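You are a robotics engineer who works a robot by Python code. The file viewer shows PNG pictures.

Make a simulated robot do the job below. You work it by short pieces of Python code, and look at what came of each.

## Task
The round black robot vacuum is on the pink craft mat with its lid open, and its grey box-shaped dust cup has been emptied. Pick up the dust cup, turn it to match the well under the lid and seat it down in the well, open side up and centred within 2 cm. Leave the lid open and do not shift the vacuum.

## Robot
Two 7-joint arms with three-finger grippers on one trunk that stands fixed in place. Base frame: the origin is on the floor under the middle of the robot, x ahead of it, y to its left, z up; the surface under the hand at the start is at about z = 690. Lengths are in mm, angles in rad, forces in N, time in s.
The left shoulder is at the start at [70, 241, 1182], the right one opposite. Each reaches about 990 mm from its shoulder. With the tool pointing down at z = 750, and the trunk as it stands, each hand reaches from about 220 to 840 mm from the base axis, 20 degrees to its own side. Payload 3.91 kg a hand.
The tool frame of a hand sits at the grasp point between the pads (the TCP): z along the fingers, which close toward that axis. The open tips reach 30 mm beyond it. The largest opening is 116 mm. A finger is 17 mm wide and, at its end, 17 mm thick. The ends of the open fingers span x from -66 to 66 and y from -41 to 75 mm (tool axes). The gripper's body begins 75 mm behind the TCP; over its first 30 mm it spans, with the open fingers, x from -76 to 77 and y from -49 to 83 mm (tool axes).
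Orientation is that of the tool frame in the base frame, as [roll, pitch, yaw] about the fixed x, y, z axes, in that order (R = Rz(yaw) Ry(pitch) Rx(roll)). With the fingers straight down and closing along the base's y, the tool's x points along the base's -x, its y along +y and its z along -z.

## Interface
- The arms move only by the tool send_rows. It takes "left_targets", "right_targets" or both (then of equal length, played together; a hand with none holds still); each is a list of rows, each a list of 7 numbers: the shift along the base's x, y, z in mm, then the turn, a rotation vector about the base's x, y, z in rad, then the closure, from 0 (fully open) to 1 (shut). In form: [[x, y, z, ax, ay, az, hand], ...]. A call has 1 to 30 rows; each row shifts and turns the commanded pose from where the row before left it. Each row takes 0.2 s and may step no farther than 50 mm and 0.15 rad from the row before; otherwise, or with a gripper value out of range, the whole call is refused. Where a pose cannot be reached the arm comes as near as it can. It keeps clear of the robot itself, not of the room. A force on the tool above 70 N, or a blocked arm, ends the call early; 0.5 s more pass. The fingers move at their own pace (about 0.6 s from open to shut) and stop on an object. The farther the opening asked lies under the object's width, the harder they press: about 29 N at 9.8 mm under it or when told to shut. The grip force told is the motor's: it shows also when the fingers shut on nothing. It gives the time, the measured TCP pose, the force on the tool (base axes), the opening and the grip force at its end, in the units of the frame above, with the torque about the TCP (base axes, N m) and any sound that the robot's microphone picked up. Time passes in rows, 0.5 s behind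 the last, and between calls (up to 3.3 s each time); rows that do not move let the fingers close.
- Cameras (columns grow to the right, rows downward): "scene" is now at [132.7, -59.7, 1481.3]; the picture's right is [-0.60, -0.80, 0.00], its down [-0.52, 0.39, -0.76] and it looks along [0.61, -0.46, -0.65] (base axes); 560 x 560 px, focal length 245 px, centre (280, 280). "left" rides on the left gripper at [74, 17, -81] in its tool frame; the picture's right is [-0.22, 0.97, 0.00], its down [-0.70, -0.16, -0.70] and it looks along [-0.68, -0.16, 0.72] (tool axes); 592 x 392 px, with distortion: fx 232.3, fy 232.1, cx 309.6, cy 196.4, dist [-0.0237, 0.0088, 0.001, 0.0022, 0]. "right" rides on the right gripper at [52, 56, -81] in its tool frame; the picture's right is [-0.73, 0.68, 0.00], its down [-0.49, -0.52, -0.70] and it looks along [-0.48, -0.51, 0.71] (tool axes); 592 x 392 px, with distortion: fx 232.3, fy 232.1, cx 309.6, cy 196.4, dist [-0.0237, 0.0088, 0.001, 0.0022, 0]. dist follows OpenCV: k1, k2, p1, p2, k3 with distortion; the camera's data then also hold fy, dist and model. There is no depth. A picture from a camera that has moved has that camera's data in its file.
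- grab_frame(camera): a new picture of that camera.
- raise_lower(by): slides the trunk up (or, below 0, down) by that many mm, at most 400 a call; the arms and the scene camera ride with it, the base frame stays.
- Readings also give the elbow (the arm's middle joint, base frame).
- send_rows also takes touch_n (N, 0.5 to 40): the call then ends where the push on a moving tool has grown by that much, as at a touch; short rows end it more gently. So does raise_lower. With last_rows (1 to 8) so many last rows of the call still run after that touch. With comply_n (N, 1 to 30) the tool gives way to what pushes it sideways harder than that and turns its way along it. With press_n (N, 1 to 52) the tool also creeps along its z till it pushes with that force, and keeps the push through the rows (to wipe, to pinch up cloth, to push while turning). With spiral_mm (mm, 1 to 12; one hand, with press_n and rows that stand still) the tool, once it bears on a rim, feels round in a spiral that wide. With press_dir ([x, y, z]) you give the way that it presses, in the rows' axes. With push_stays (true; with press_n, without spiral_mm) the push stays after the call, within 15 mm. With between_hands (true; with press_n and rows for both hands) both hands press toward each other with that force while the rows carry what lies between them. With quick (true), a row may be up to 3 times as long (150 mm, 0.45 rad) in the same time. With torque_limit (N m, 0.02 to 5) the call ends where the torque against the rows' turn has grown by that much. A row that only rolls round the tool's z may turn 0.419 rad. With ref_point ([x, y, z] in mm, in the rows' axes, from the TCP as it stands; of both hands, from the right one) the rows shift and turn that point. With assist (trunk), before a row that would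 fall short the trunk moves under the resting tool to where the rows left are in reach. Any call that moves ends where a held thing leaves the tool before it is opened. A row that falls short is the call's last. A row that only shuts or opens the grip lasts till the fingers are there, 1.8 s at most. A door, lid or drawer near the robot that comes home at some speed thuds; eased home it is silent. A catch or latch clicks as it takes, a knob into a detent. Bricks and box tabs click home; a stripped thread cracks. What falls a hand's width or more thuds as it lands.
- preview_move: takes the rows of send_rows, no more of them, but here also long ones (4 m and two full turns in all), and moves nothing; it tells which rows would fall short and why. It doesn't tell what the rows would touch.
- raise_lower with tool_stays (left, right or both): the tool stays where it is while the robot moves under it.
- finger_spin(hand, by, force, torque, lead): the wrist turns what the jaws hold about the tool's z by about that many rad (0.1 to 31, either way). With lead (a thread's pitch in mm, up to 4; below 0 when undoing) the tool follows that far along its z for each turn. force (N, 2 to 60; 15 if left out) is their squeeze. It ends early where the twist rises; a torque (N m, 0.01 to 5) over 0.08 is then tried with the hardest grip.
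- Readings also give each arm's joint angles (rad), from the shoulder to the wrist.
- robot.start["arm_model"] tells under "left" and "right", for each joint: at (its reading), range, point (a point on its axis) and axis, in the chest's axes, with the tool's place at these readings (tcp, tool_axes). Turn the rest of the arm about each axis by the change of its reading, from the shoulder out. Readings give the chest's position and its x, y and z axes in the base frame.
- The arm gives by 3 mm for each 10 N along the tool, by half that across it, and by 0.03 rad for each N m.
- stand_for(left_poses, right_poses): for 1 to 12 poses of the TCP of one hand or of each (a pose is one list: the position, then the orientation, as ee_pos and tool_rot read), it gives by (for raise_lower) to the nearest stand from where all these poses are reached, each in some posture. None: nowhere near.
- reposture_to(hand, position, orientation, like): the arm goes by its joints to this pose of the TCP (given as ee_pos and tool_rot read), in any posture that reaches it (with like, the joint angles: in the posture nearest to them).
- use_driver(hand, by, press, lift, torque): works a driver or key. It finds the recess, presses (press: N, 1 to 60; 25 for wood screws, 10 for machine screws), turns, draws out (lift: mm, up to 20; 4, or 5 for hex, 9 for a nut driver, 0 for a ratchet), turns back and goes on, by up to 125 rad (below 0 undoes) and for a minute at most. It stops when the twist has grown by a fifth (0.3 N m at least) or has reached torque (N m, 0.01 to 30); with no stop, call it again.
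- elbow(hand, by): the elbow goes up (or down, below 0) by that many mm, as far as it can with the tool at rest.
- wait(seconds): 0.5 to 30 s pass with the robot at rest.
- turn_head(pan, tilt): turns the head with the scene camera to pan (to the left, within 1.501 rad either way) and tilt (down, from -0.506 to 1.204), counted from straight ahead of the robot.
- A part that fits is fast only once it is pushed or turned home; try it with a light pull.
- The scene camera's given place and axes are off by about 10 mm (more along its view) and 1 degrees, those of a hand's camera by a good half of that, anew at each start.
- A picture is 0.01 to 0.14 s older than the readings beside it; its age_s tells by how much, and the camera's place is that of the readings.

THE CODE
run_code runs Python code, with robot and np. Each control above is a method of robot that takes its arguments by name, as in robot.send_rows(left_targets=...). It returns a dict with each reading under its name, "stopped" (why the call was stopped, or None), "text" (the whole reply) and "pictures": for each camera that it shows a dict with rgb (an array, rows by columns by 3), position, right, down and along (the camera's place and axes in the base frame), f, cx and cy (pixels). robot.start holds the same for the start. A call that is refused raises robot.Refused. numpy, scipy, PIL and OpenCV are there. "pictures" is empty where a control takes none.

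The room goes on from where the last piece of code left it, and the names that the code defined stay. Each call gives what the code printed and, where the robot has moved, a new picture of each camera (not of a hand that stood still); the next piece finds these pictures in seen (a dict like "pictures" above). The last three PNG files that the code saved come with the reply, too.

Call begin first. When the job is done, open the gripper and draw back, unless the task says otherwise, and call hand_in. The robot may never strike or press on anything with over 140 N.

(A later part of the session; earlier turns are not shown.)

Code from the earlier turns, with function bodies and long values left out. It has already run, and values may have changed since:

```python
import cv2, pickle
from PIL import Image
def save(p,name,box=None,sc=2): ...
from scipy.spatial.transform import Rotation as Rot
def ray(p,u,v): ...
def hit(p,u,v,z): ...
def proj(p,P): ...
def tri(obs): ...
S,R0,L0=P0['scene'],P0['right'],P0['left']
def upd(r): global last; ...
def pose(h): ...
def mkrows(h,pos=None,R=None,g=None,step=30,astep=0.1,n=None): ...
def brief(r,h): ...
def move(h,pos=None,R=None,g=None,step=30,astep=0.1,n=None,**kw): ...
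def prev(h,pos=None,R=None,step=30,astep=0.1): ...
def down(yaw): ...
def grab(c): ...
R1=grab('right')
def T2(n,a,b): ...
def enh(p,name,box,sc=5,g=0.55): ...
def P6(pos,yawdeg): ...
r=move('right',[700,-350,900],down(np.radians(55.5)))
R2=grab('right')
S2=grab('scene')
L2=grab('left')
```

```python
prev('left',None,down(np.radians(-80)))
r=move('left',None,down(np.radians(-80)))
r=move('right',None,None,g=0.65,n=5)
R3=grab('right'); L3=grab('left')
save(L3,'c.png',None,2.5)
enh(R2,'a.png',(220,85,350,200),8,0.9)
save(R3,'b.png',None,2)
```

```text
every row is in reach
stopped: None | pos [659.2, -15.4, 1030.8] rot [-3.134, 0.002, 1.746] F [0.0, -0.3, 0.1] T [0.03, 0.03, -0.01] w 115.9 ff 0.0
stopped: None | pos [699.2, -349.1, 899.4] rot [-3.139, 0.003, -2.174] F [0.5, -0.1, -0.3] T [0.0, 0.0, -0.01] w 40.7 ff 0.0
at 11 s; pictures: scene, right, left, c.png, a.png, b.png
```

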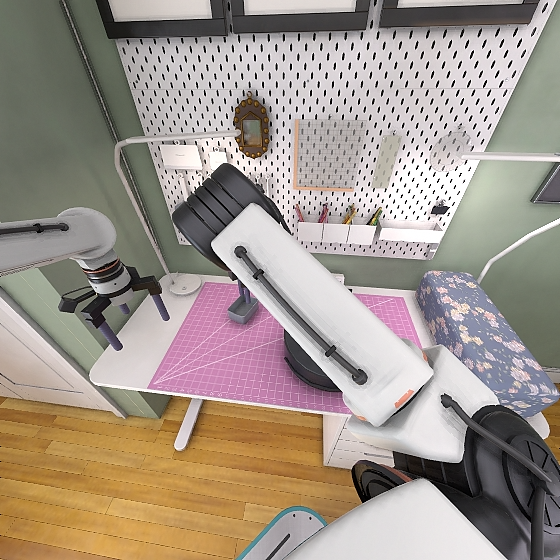

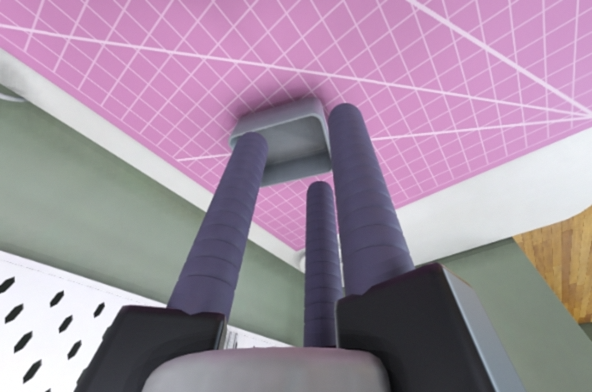

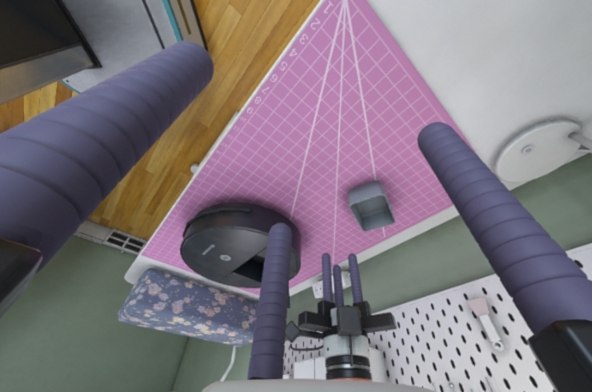

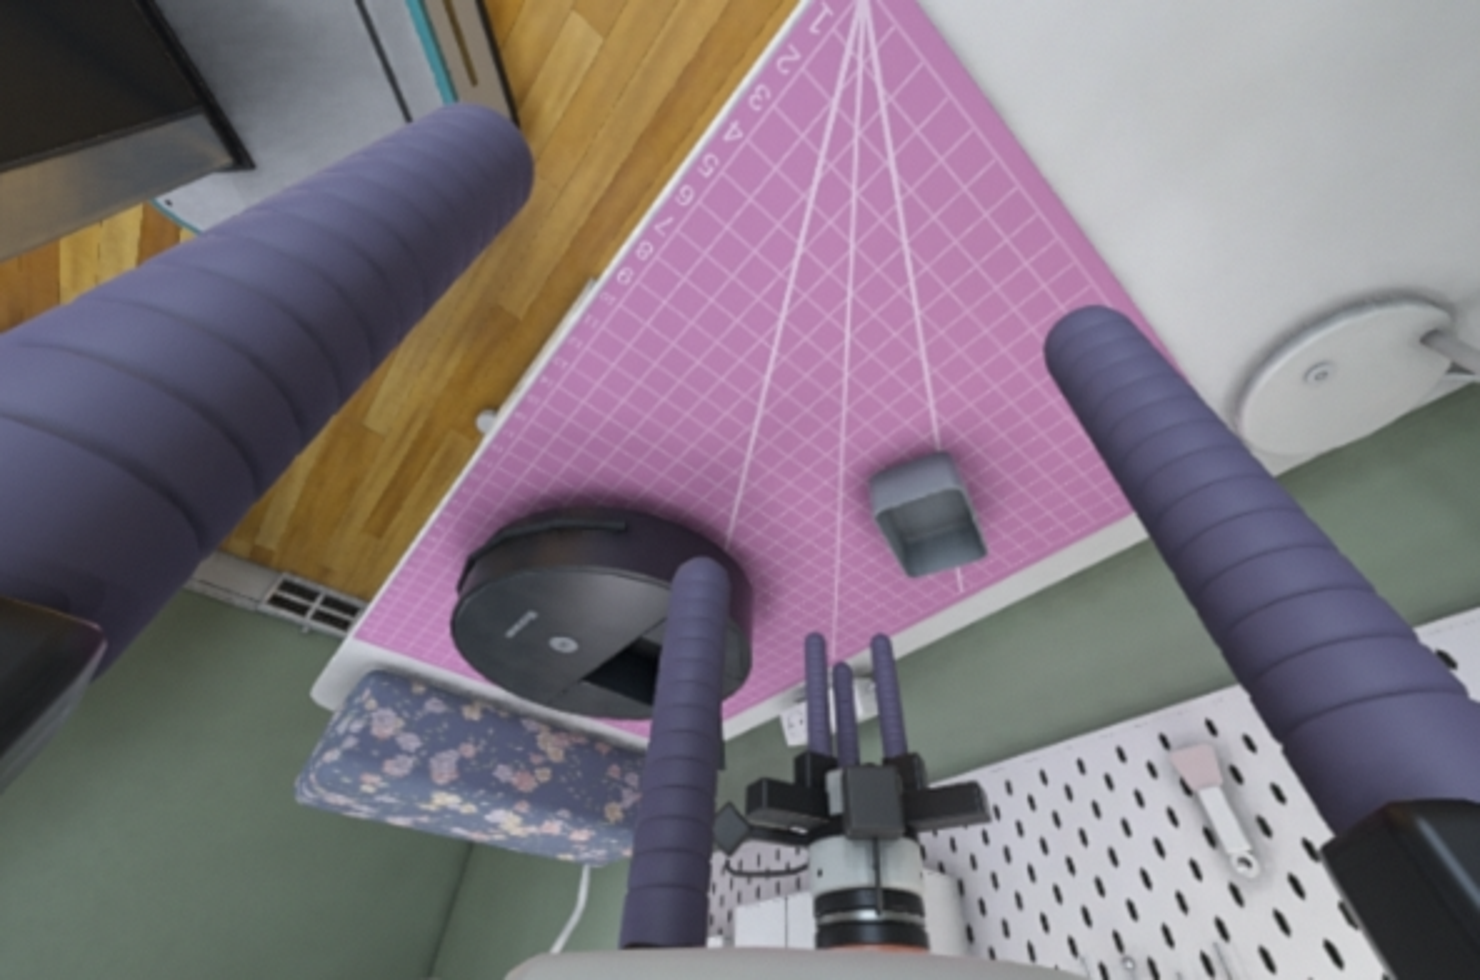

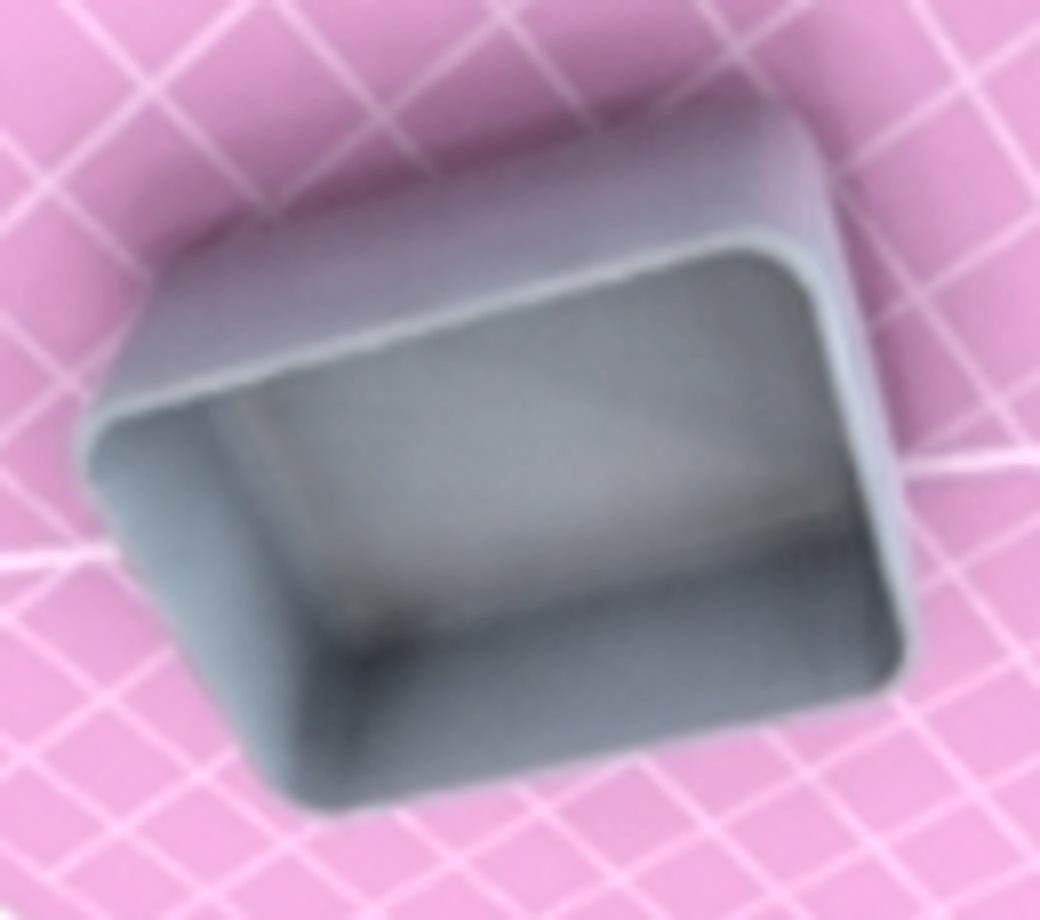

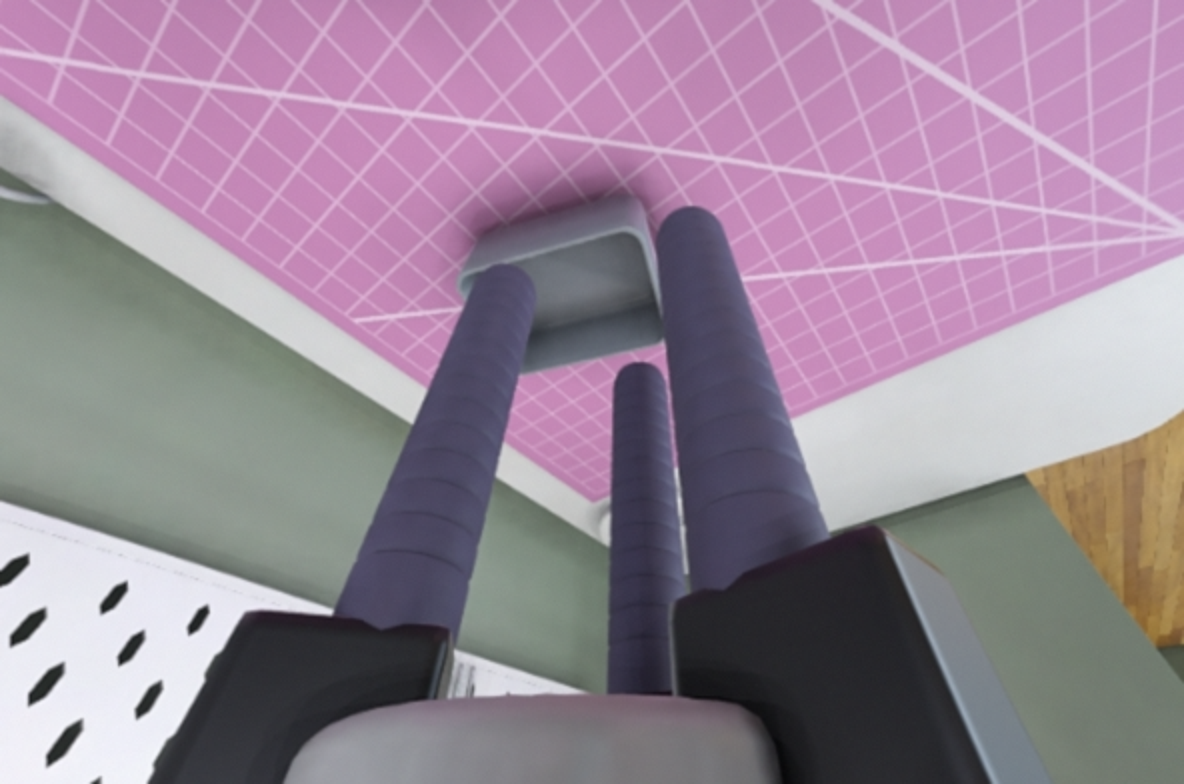

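```python
b=hit(S2,171,283,705); print('lamp pole base',b)
o,d=ray(S2,117,152); t=np.linalg.norm(b[:2]-o[:2])/np.linalg.norm(d[:2]); top=o+t*d; print('pole top',top)
o,d=ray(S2,130,140); t=np.linalg.norm(b[:2]-o[:2])/np.linalg.norm(d[:2]); top=o+t*d; print('pole top',top)
print('lamp end',hit(S2,238,133,top[2]))
b=hit(S2,476,290,705); print('lamp2',b, hit(S2,463,155,top[2]),hit(S2,559,157,top[2]))
def rrect(cx,cy,z,ang,a,b,r,n=8):
    pts=[]
    for k,(sx,sy) in enumerate([(1,1),(-1,1),(-1,-1),(1,-1)]):
        for t in np.linspace(k*np.pi/2,(k+1)*np.pi/2,n):
            pts.append([sx*(a/2-r)+r*np.cos(t),sy*(b/2-r)+r*np.sin(t)])
    pts=np.array(pts); c,s_=np.cos(ang),np.sin(ang)
    return np.c_[cx+c*pts[:,0]-s_*pts[:,1],cy+s_*pts[:,0]+c*pts[:,1],np.full(len(pts),z)]
def sdf(P,cx,cy,ang,a,b,r):
    c,s_=np.cos(ang),np.sin(ang); x=(P[:,0]-cx)*c+(P[:,1]-cy)*s_; y=-(P[:,0]-cx)*s_+(P[:,1]-cy)*c
    qx=np.abs(x)-a/2+r; qy=np.abs(y)-b/2+r
    return np.hypot(np.maximum(qx,0),np.maximum(qy,0))+np.minimum(np.maximum(qx,qy),0)-r
from scipy.optimize import least_squares
rim2=[(200,385),(400,325),(600,265),(780,238),(835,290),(870,440),(910,600),(905,690),(750,727),(550,770),(400,804),(310,812),(240,730),(170,620),(100,510),(78,455),(105,412)]
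rim1=[(300,405),(370,310),(445,245),(540,272),(660,310),(724,350),(650,432),(540,545),(435,638),(320,614),(230,595),(183,572),(240,488)]
obs=[(R2,220+u/8,85+v/8) for u,v in rim2]+[(R1,360+u/8,135+v/8) for u,v in rim1]
def res(x):
    P=np.array([hit(p,u,v,x[2]) for p,u,v in obs]); return sdf(P,x[0],x[1],x[3],x[4],x[5],x[6])
f=least_squares(res,[795,-370,741,np.radians(-64.5),112,80,10]); print(f.x,np.degrees(f.x[3]),f.fun)
cup=f.x
enh(L3,'a.png',(270,230,420,392),7,0.8)
```

```text
lamp pole base [1158.367 -180.32   705.   ]
pole top [1159.722 -168.221 1279.703]
pole top [1153.315 -217.358 1309.94 ]
lamp end [1049.382 -561.829 1309.94 ]
lamp2 [  249.02 -1301.44   705.  ] [ 411.317 -894.889 1309.94 ] [  248.42  -1079.094  1309.94 ]
[ 792.877 -365.689  741.058   -1.143  114.381   84.195    8.951] -65.4709468706976 [ 0.915  1.517  2.149 -0.575 -1.228 -1.78  -2.046 -2.245 -2.12  -2.382
 -2.231 -1.554  0.652  1.231  1.77   1.236  1.011 -1.362 -0.146  1.949
  1.675  1.322  2.676  2.882  3.15   1.544 -1.545 -0.52  -3.139 -2.806]
at 11 s; pictures: a.png
```

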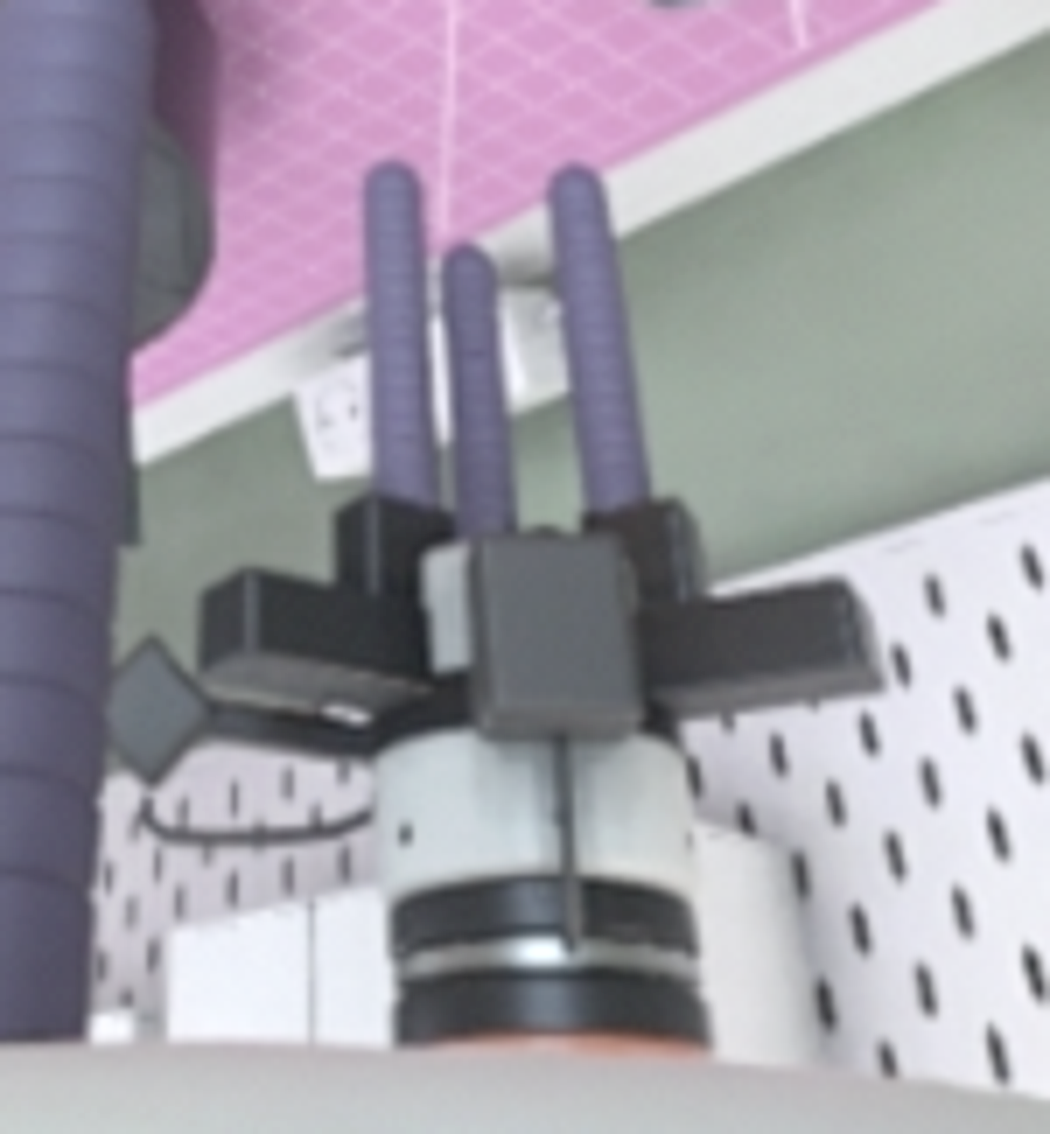

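```python
views=[]
def snap(tag):
    p=grab('right'); pos,Rr=pose('right'); p=dict(p); p['tcp']=pos; p['R']=Rr; p['tag']=tag; views.append(p); return p
prev('right',[785,-385,830],down(np.radians(114.5)))
r=move('right',[785,-385,830],down(np.radians(114.5)),g=0.0)
r=upd(robot.wait(seconds=0.5)); brief(r,'right')
R4=snap('cup115')
save(R4,'b.png',None,2.5)
```

```text
every row is in reach
stopped: None | pos [785.3, -386.0, 830.9] rot [3.136, 0.001, -1.142] F [-0.2, 0.5, -0.1] T [0.01, 0.02, 0.02] w 116.1 ff 0.1
stopped: None | pos [785.5, -386.3, 830.9] rot [3.136, 0.001, -1.142] F [-0.5, 0.3, -0.5] T [0.01, -0.02, 0.04] w 116.1 ff 0.1
at 15 s; pictures: scene, right, b.png
```

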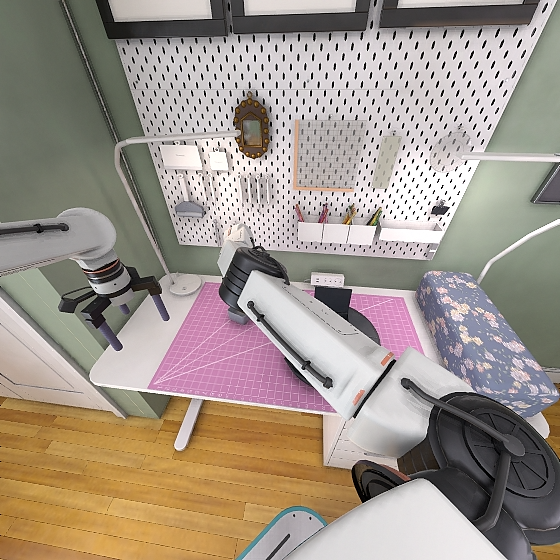

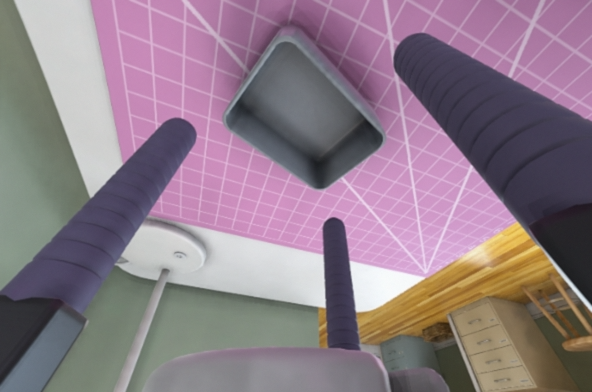

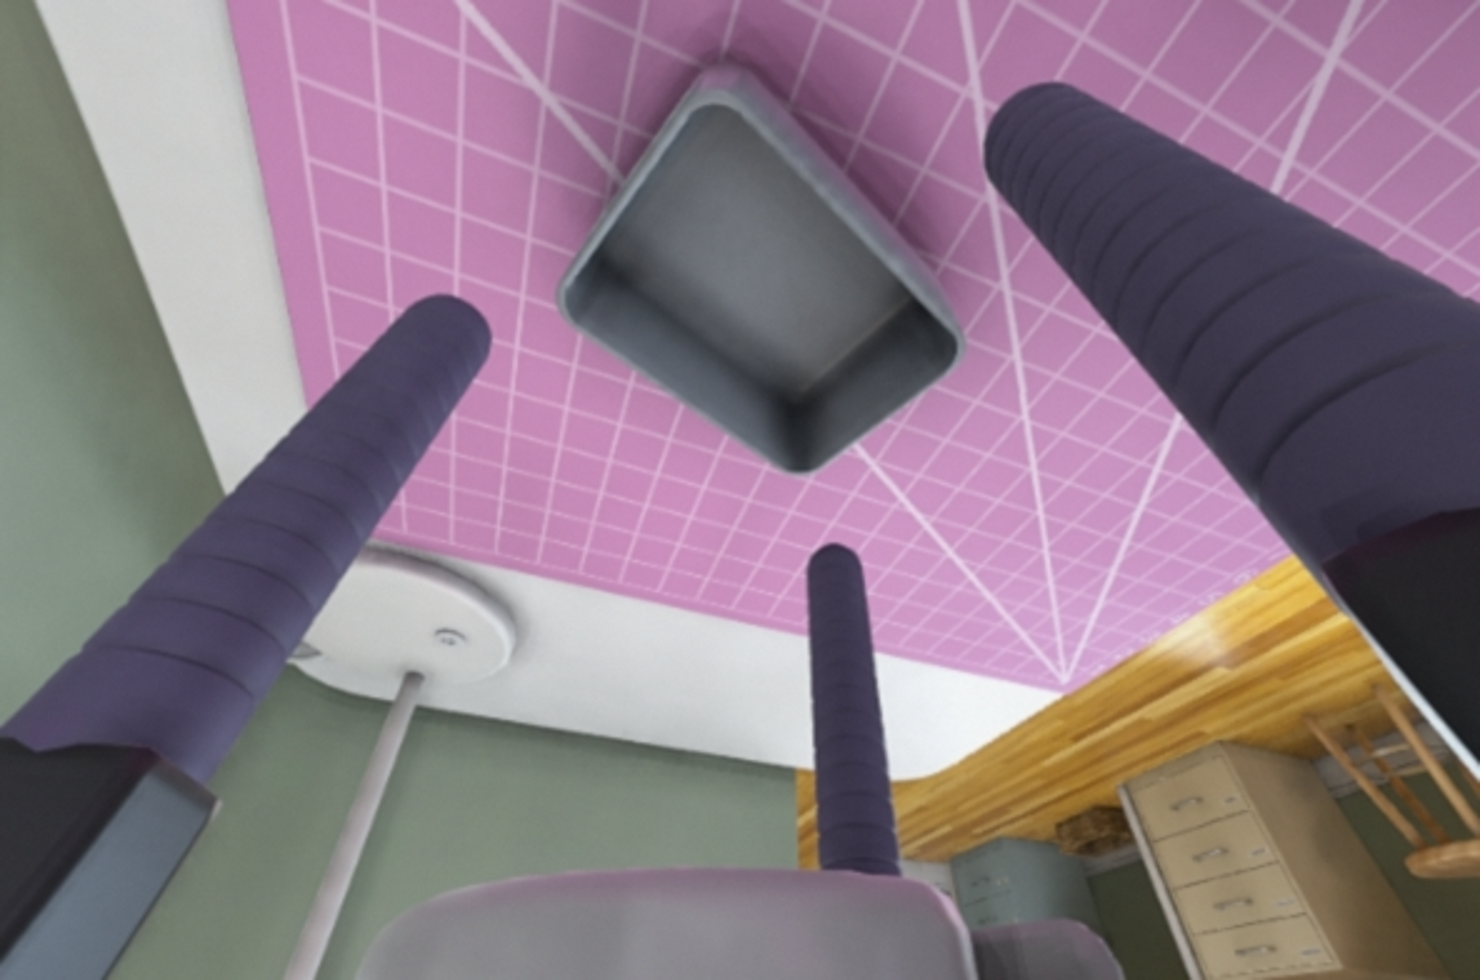

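```python
def hits(p,uv,z):
    K=np.array([[p['f'],0,p['cx']],[0,p['fy'],p['cy']],[0,0,1]])
    xy=cv2.undistortPoints(np.asarray(uv,float).reshape(-1,1,2),K,np.array(p['dist']))[:,0]
    d=p['along']+xy[:,:1]*p['right']+xy[:,1:]*p['down']
    return p['position']+d*((z-p['position'][2])/d[:,2:])
def projs(p,P):
    q=np.asarray(P,float)-p['position']; c=np.c_[q@p['right'],q@p['down'],q@p['along']]
    c[:,2]=np.maximum(c[:,2],1e-3)
    x=c[:,0]/c[:,2];y=c[:,1]/c[:,2]
    if 'dist' not in p: return np.c_[p['cx']+p['f']*x,p['cy']+p['f']*y]
    k1,k2,p1,p2,_=p['dist']; r2=x*x+y*y; kk=1+k1*r2+k2*r2*r2
    return np.c_[p['cx']+p['f']*(x*kk+2*p1*x*y+p2*(r2+2*x*x)),p['cy']+p['fy']*(y*kk+p1*(r2+2*y*y)+2*p2*x*y)]
def rect(p,z,x0,x1,y0,y1,sc=1.5):
    xs=np.arange(x0,x1,1/sc);ys=np.arange(y1,y0,-1/sc);X,Y=np.meshgrid(xs,ys)
    uv=projs(p,np.c_[X.ravel(),Y.ravel(),np.full(X.size,z)]).astype(np.float32)
    return cv2.remap(p['rgb'],uv[:,0].reshape(X.shape),uv[:,1].reshape(X.shape),cv2.INTER_CUBIC)
ims=[rect(p,690,550,1000,-600,-150,1.3) for p in (R0,R1,R2,R4)]
Image.fromarray(np.vstack([np.hstack(ims[:2]),np.hstack(ims[2:])])).save('a.png')
from scipy import ndimage as ndi
def ridge(p):
    im=p['rgb'].astype(float); g=im[:,:,1]
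    sm=cv2.GaussianBlur(im,(0,0),2.5)
    pink=(sm[:,:,0]-sm[:,:,1]>35)&(sm[:,:,0]>140)
    pink=ndi.binary_erosion(pink,iterations=4)
    sg=1.1
    gx=ndi.gaussian_filter(g,sg,order=(0,1));gy=ndi.gaussian_filter(g,sg,order=(1,0))
    gxx=ndi.gaussian_filter(g,sg,order=(0,2));gyy=ndi.gaussian_filter(g,sg,order=(2,0));gxy=ndi.gaussian_filter(g,sg,order=(1,1))
    H=np.stack([np.stack([gxx,gxy],-1),np.stack([gxy,gyy],-1)],-1); w,V=np.linalg.eigh(H)
    n=V[...,0]; l=w[...,0]; t=-(gx*n[...,0]+gy*n[...,1])/np.minimum(l,-1e-6)
    m=pink&(l<-2.5)&(np.abs(t)<0.55)&(np.abs(w[...,1])<0.25*np.abs(l))
    vv,uu=np.nonzero(m)
    return np.c_[uu+t[m]*n[m][:,0],vv+t[m]*n[m][:,1]],np.c_[-n[m][:,1],n[m][:,0]]
for p in (R0,R1,R2,R4):
    uv,tg=ridge(p); A=hits(p,uv,690);B=hits(p,uv+tg*0.5,690); ang=np.degrees(np.arctan2(*(B-A)[:,[1,0]].T))%180
    near=np.linalg.norm(A-p['position'],axis=1)<520
    out=[]
    for a0 in (46,136):
        m=near&(np.abs(ang-a0)<7); a=np.median(ang[m]); best=(0,)
        for aa in np.arange(a-1.5,a+1.5,0.1):
            nn=np.array([-np.sin(np.radians(aa)),np.cos(np.radians(aa))]); dd=(A[m,:2]-[750,-400])@nn
            for pit in np.arange(20,32,0.05):
                c=np.exp(2j*np.pi*dd/pit).mean()
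                if abs(c)>best[0]: best=(abs(c),aa,pit,np.angle(c)/2/np.pi*pit)
        out.append((m.sum(),np.array(best)))
    print(out)
```

```text
[(np.int64(911), array([ 0.997, 45.575, 25.3  , 11.405])), (np.int64(1012), array([  0.99 , 135.633,  25.25 ,  -4.599]))]
[(np.int64(946), array([ 0.997, 45.539, 25.3  ,  8.102])), (np.int64(1017), array([  0.988, 135.394,  25.25 ,  -4.514]))]
[(np.int64(2400), array([ 0.993, 45.521, 25.2  ,  4.887])), (np.int64(2173), array([  0.994, 135.466,  25.1  ,  -0.362]))]
[(np.int64(1925), array([ 0.987, 45.46 , 25.25 ,  0.719])), (np.int64(1788), array([  0.993, 135.492,  25.1  ,  -0.203]))]
at 15 s; pictures: a.png
```

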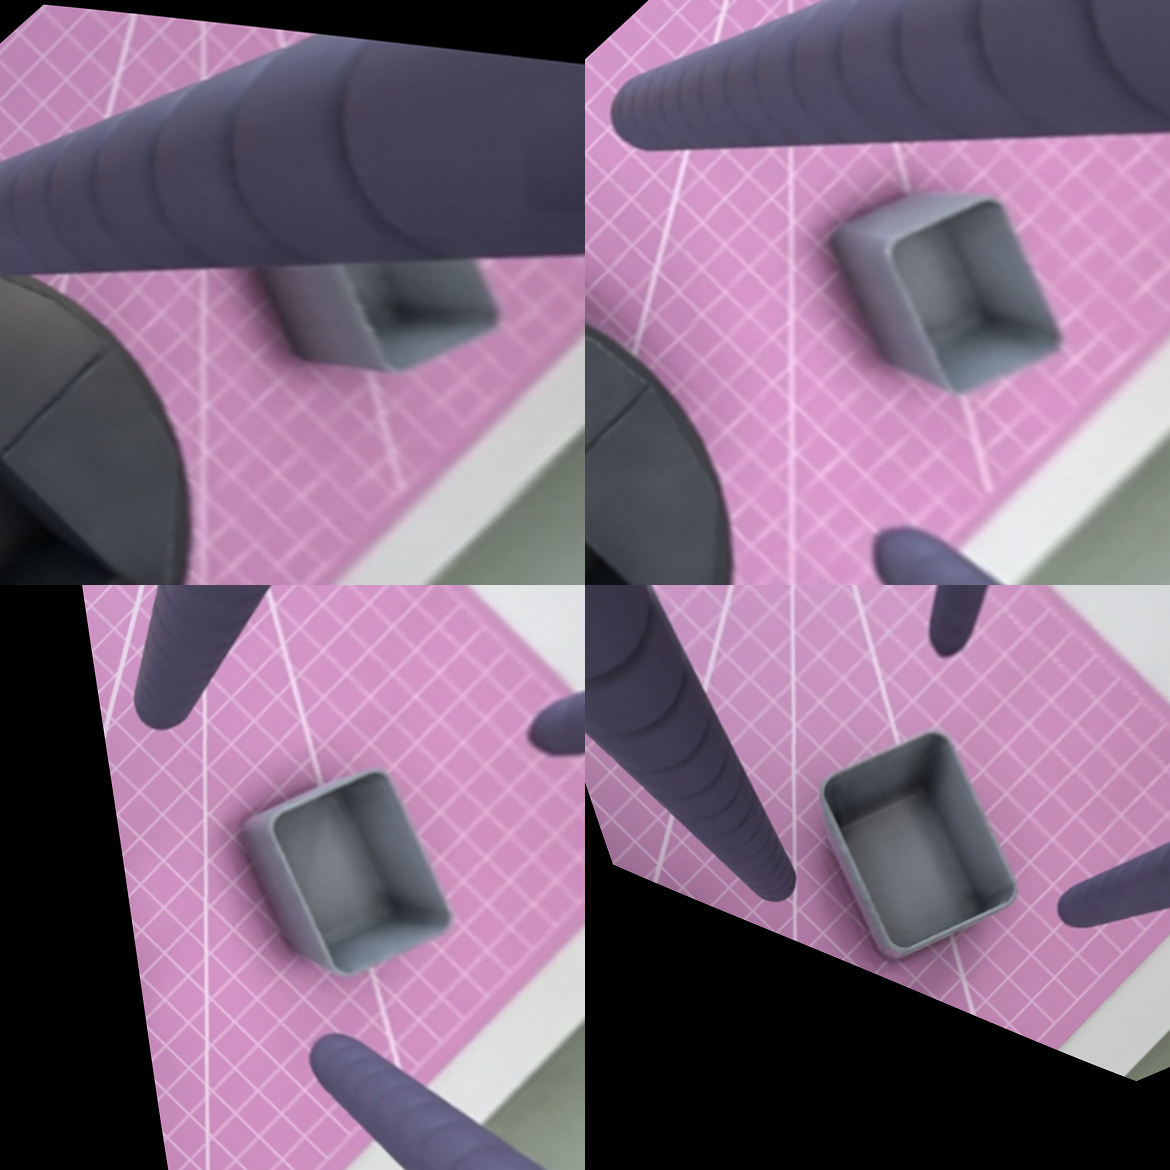

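```python
def corr(p,m):
    C=np.c_[p['right'],p['down'],p['along']]
    q=dict(p); C2=C@Rot.from_rotvec(m[:3]).as_matrix()
    q['right'],q['down'],q['along']=C2.T; q['position']=p['position']+C@m[3:6]; return q
def assign(p,pc=None):
    pc=pc or p
    uv,tg=ridge(p); A=hits(pc,uv,690);B=hits(pc,uv+tg*0.5,690); ang=np.degrees(np.arctan2(*(B-A)[:,[1,0]].T))%180
    near=np.linalg.norm(A-p['position'],axis=1)<560
    out=[]
    for j,(a0,ph0) in enumerate(((45.5,5),(135.5,-2))):
        m=near&(np.abs(ang-a0)<7); nn=np.array([-np.sin(np.radians(a0)),np.cos(np.radians(a0))]); dd=(A[m,:2]-[750,-400])@nn
        if m.sum()<30: out.append((np.zeros((0,2)),np.zeros(0))); continue
        best=max((abs(np.exp(2j*np.pi*dd/pit).mean()),pit) for pit in np.arange(24.5,26,0.05)); pit=best[1]
        ph=np.angle(np.exp(2j*np.pi*(dd-ph0)/pit).mean())/2/np.pi*pit+ph0
        k=np.round((dd-ph)/pit); ok=np.abs(dd-ph-k*pit)<2.5
        out.append((uv[m][ok],k[ok]))
    return out
def calib(ps):
    data=[(p,assign(p)) for p in ps]
    def res(x):
        rr=[]
        for i,(p,dd) in enumerate(data):
            q=corr(corr(p,x[:6]),x[12+6*i:18+6*i])
            for j,(uv,k) in enumerate(dd):
                if len(k)==0: continue
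                A=hits(q,uv,x[6]); a=x[7]+j*np.pi/2; nn=np.array([-np.sin(a),np.cos(a)])
                dist=np.linalg.norm(A-q['position'],axis=1)
                rr.append(((A[:,:2]-[750,-400])@nn-x[8+j]-k*x[10+j])/dist*232/0.3*0.15)
        rr.append(x[:3]/0.01); rr.append(x[3:6]/5)
        e=x[12:].reshape(-1,6); rr.append((e[:,:3]/0.001).ravel()); rr.append((e[:,3:]/0.4).ravel())
        return np.concatenate(rr)
    x0=np.r_[np.zeros(6),690,np.radians(45.5),5,-2,25.2,25.2,np.zeros(6*len(ps))]
    f=least_squares(res,x0,x_scale='jac')
    sd=np.sqrt(np.diag(np.linalg.inv(f.jac.T@f.jac)))
    print('mount',f.x[:6]*[1e3,1e3,1e3,1,1,1],'sd',sd[:6]*[1e3,1e3,1e3,1,1,1]); print('z',f.x[6],sd[6],'grid',np.degrees(f.x[7]),f.x[8:12],'rms px',np.std(f.fun)*2); print(f.x[12:].reshape(-1,6)*[1e3,1e3,1e3,1,1,1])
    return f.x
X=calib([R0,R1,R2,R4]); M=X[:6]
enh(R4,'a.png',(210,15,400,200),6,0.9)
```

```text
mount [ -3.009 -14.437   6.438   3.598   0.523   0.914] sd [0.766 1.986 2.007 0.613 3.544 3.58 ]
z 687.68308923405 5.065851328669043 grid 44.782310135951676 [ 2.758 -1.944 25.462 25.396] rms px 0.15601711298174314
[[-0.41   0.224  0.063  0.124  0.002  0.337]
 [ 0.482 -0.194 -0.419 -0.224 -0.207 -0.257]
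 [-0.033  0.044  0.172  0.088  0.43  -0.093]
 [-0.069 -0.218  0.248  0.035 -0.223  0.018]]
at 15 s; pictures: a.png
```

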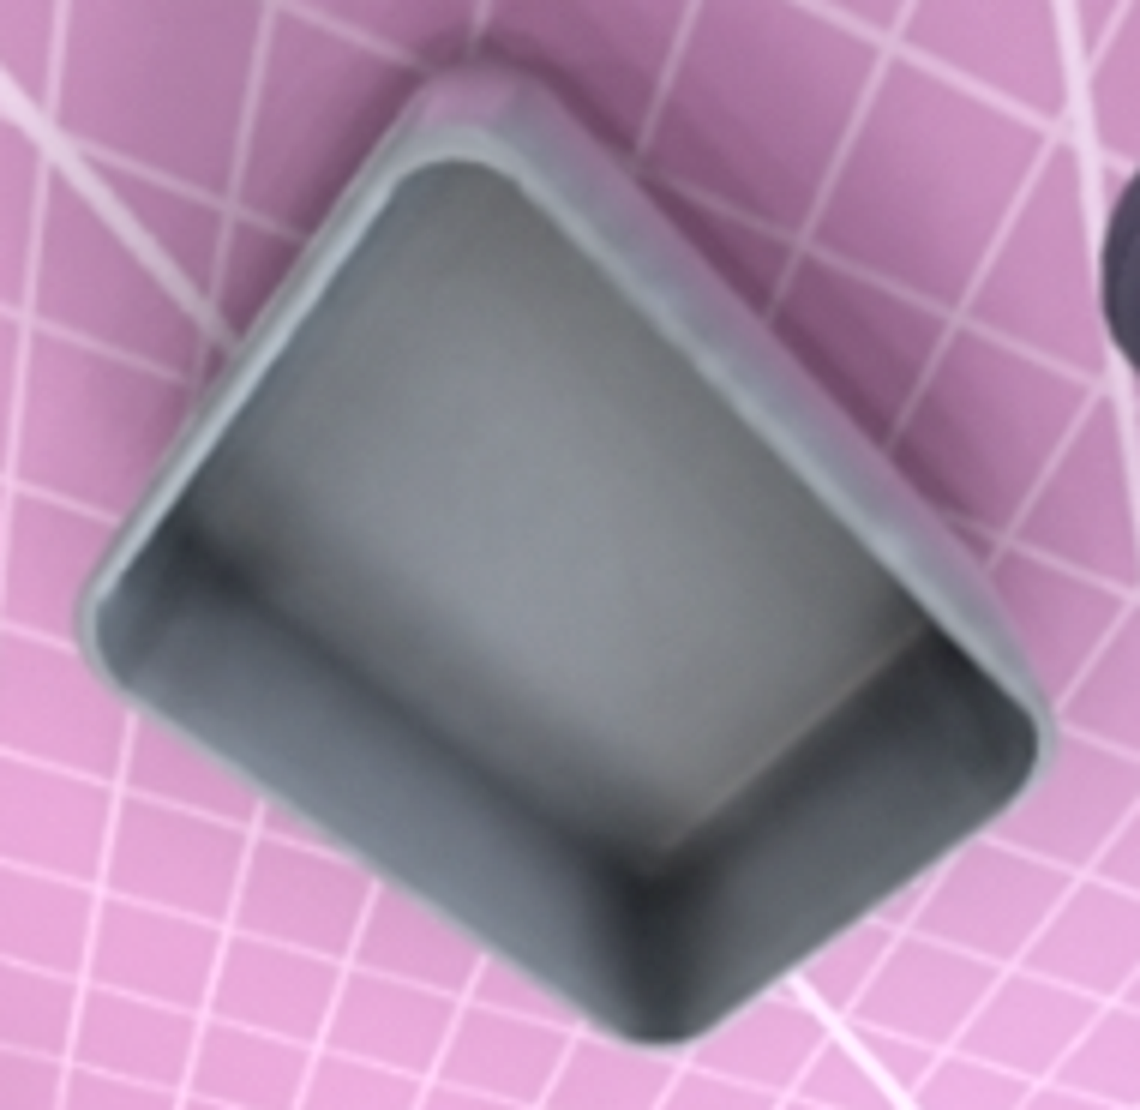

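```python
rim4=[(150,480),(250,335),(360,185),(460,124),(540,160),(700,320),(880,505),(1030,675),(1058,740),(1020,808),(880,915),(740,1022),(660,1050),(590,1022),(400,893),(200,750),(100,680),(75,620)]
def fitcup(obs,x0):
    def res(x):
        P=np.array([hit(p,u-.5,v-.5,x[2]) for p,u,v in obs]); return sdf(P,x[0],x[1],x[3],x[4],x[5],x[6])
    f=least_squares(res,x0); print(f.x,np.degrees(f.x[3]),np.round(f.fun,1)); return f.x
R0c,R1c,R2c,R4c=[corr(p,M) for p in (R0,R1,R2,R4)]
obs=[(R2c,220+u/8,85+v/8) for u,v in rim2]+[(R1c,360+u/8,135+v/8) for u,v in rim1]+[(R4c,210+u/6,15+v/6) for u,v in rim4]
cup=fitcup(obs,cup)
def overlay(p,curves,name,box=None,sc=3,g=1.0):
    box=box or (0,0,p['rgb'].shape[1],p['rgb'].shape[0])
    im=np.array(Image.fromarray(p['rgb']).crop(box).resize((int((box[2]-box[0])*sc),int((box[3]-box[1])*sc)),Image.BICUBIC))
    im=(np.clip((im/255.)**g,0,1)*255).astype(np.uint8)
    for P,col in curves:
        uv=(projs(p,P)+.5-box[:2])*sc
        cv2.polylines(im,[np.round(uv*16).astype(np.int32)],True,col,1,cv2.LINE_AA,4)
    Image.fromarray(im).save(name)
def fingers(pos,Rr,w):
    r=w/2+8.5; cs=[]; t=np.linspace(0,2*np.pi,30)
    for a in np.radians([90,210,330]):
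        for z in (21.5,0,-30):
            cs.append((pos+Rr.apply(np.c_[r*np.cos(a)+8.5*np.cos(t),r*np.sin(a)+8.5*np.sin(t),np.full(30,z)]),(0,255,0)))
    return cs
cs=[(rrect(*cup),(255,0,0)),(rrect(cup[0],cup[1],X[6],*cup[3:]),(255,255,0))]
overlay(R4c,cs+fingers(R4['tcp'],R4['R'],116),'a.png',None,2.5)
overlay(R2c,cs,'b.png',(220,85,350,200),7)
def T6(n,a,b):
    Xp,e=tri([(R0c,240+a[0]/6-.5,130+a[1]/6-.5),(R1c,150+b[0]/6-.5,130+b[1]/6-.5)]); print(n,Xp,e); return Xp
T6('near L',(692,152),(617,127));T6('far R hinge',(229,452),(262,424));T6('far L hinge',(662,440),(684,412));T6('floor far R',(243,318),(315,290));T6('lid L',(703,795),(640,762));T6('lid R',(194,802),(146,770));
```

```text
[ 794.345 -369.09   739.45    -1.149  115.857   85.322   11.456] -65.85394347227445 [-0.8 -0.4  0.1 -0.6  0.9  0.1 -0.4  0.6 -0.8 -1.2 -1.1 -1.3 -1.5 -1.1
 -0.8 -1.  -0.7 -0.1  0.9  1.3 -0.7 -1.3  0.2  0.3  0.3  1.4 -0.2  0.8
 -0.1 -1.4  1.2  1.1  0.5  0.1  0.5  1.   1.4  0.4 -0.7  0.2  0.3  0.5
 -0.5  0.6  0.8  0.   0.5  0.7]
near L [ 497.682 -476.343  773.945] [1.2, 1.2]
far R hinge [ 474.305 -638.394  777.932] [0.1, 0.1]
far L hinge [ 566.59  -546.757  778.264] [0.2, 0.2]
floor far R [ 469.87  -634.274  722.563] [0.4, 0.4]
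lid L [ 582.211 -562.809  882.996] [0.1, 0.1]
lid R [ 488.904 -655.558  882.569] [0.4, 0.4]
at 15 s; pictures: a.png, b.png
```

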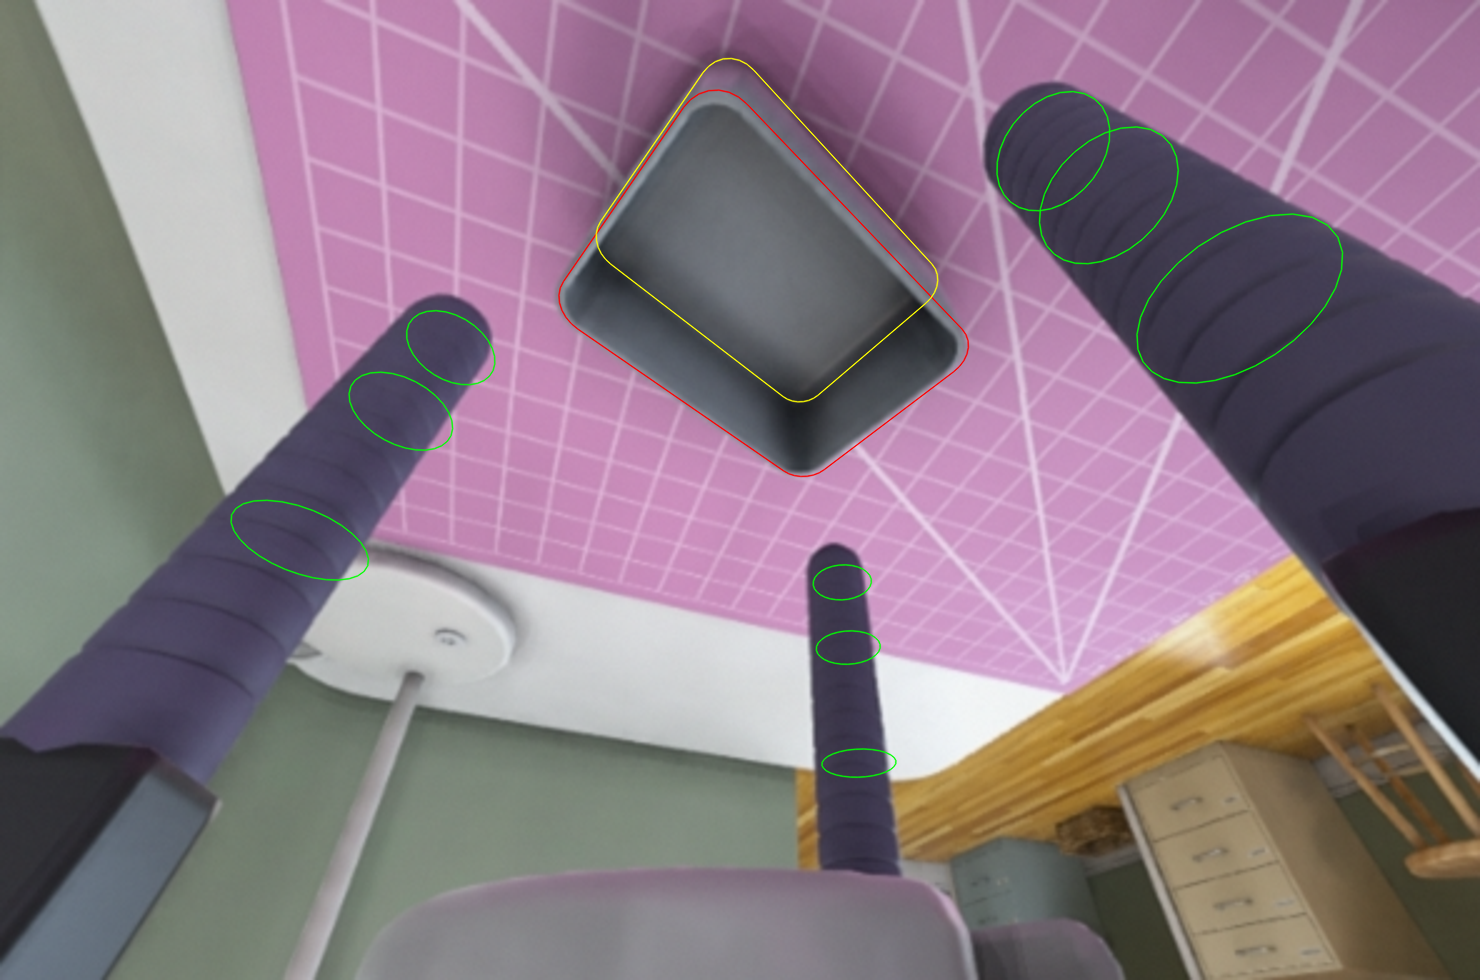

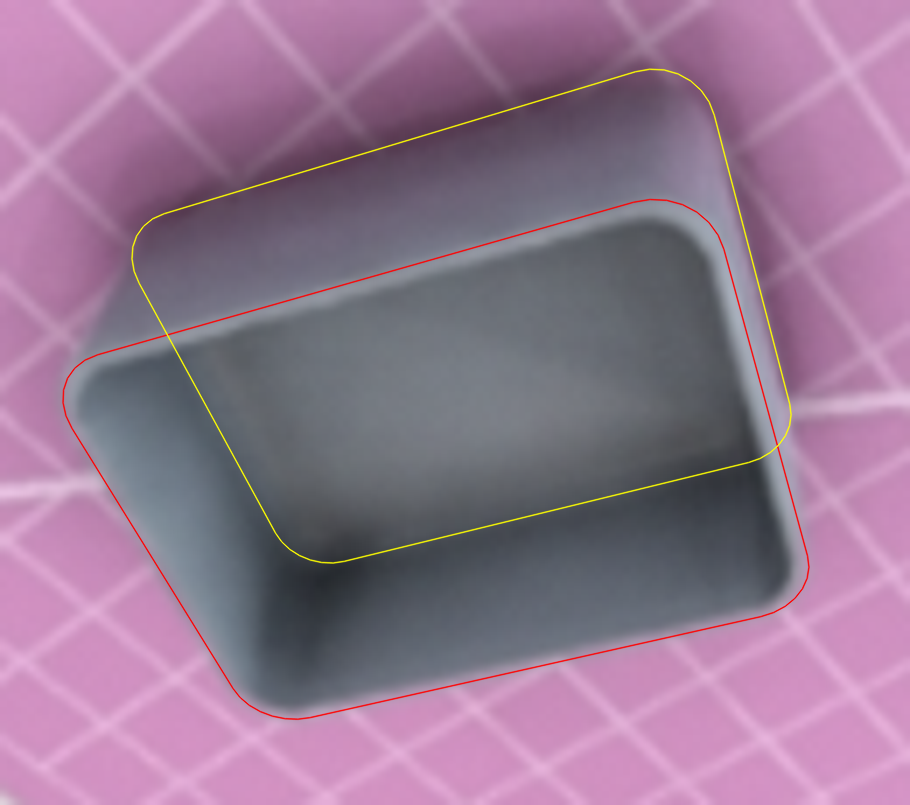

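```python
r=move('right',[770,-380,950])
prev('right',[460,-535,950],down(np.radians(44.8)))
r=move('right',[460,-535,950],down(np.radians(44.8)))
r=upd(robot.wait(seconds=0.5)); brief(r,'right')
R5=snap('well_hi')
save(R5,'a.png',None,2.5)
r=move('right',[440,-520,870],down(np.radians(44.8)))
r=upd(robot.wait(seconds=0.5)); brief(r,'right')
R6=snap('well_lo')
save(R6,'b.png',None,2.5)
```

```text
stopped: None | pos [770.4, -378.2, 951.2] rot [3.138, -0.001, -1.142] F [-0.2, -0.2, -0.4] T [-0.02, -0.01, 0.0] w 116.1 ff 0.0
every row is in reach
stopped: None | pos [457.5, -536.5, 950.7] rot [-3.135, -0.005, -2.36] F [0.3, 0.5, -0.6] T [0.01, 0.01, 0.02] w 116.1 ff 0.0
stopped: None | pos [457.6, -536.4, 950.6] rot [-3.135, -0.005, -2.36] F [-0.5, 0.0, 0.0] T [0.0, 0.0, -0.01] w 116.1 ff 0.1
stopped: None | pos [439.7, -521.3, 869.4] rot [3.137, 0.004, -2.36] F [-0.1, -0.2, -0.1] T [0.01, 0.02, -0.01] w 116.1 ff 0.0
stopped: None | pos [439.9, -521.5, 869.7] rot [3.137, 0.003, -2.36] F [0.4, 1.1, 0.6] T [0.0, -0.02, 0.02] w 116.1 ff 0.0
at 22 s; pictures: scene, right, a.png, b.png
```

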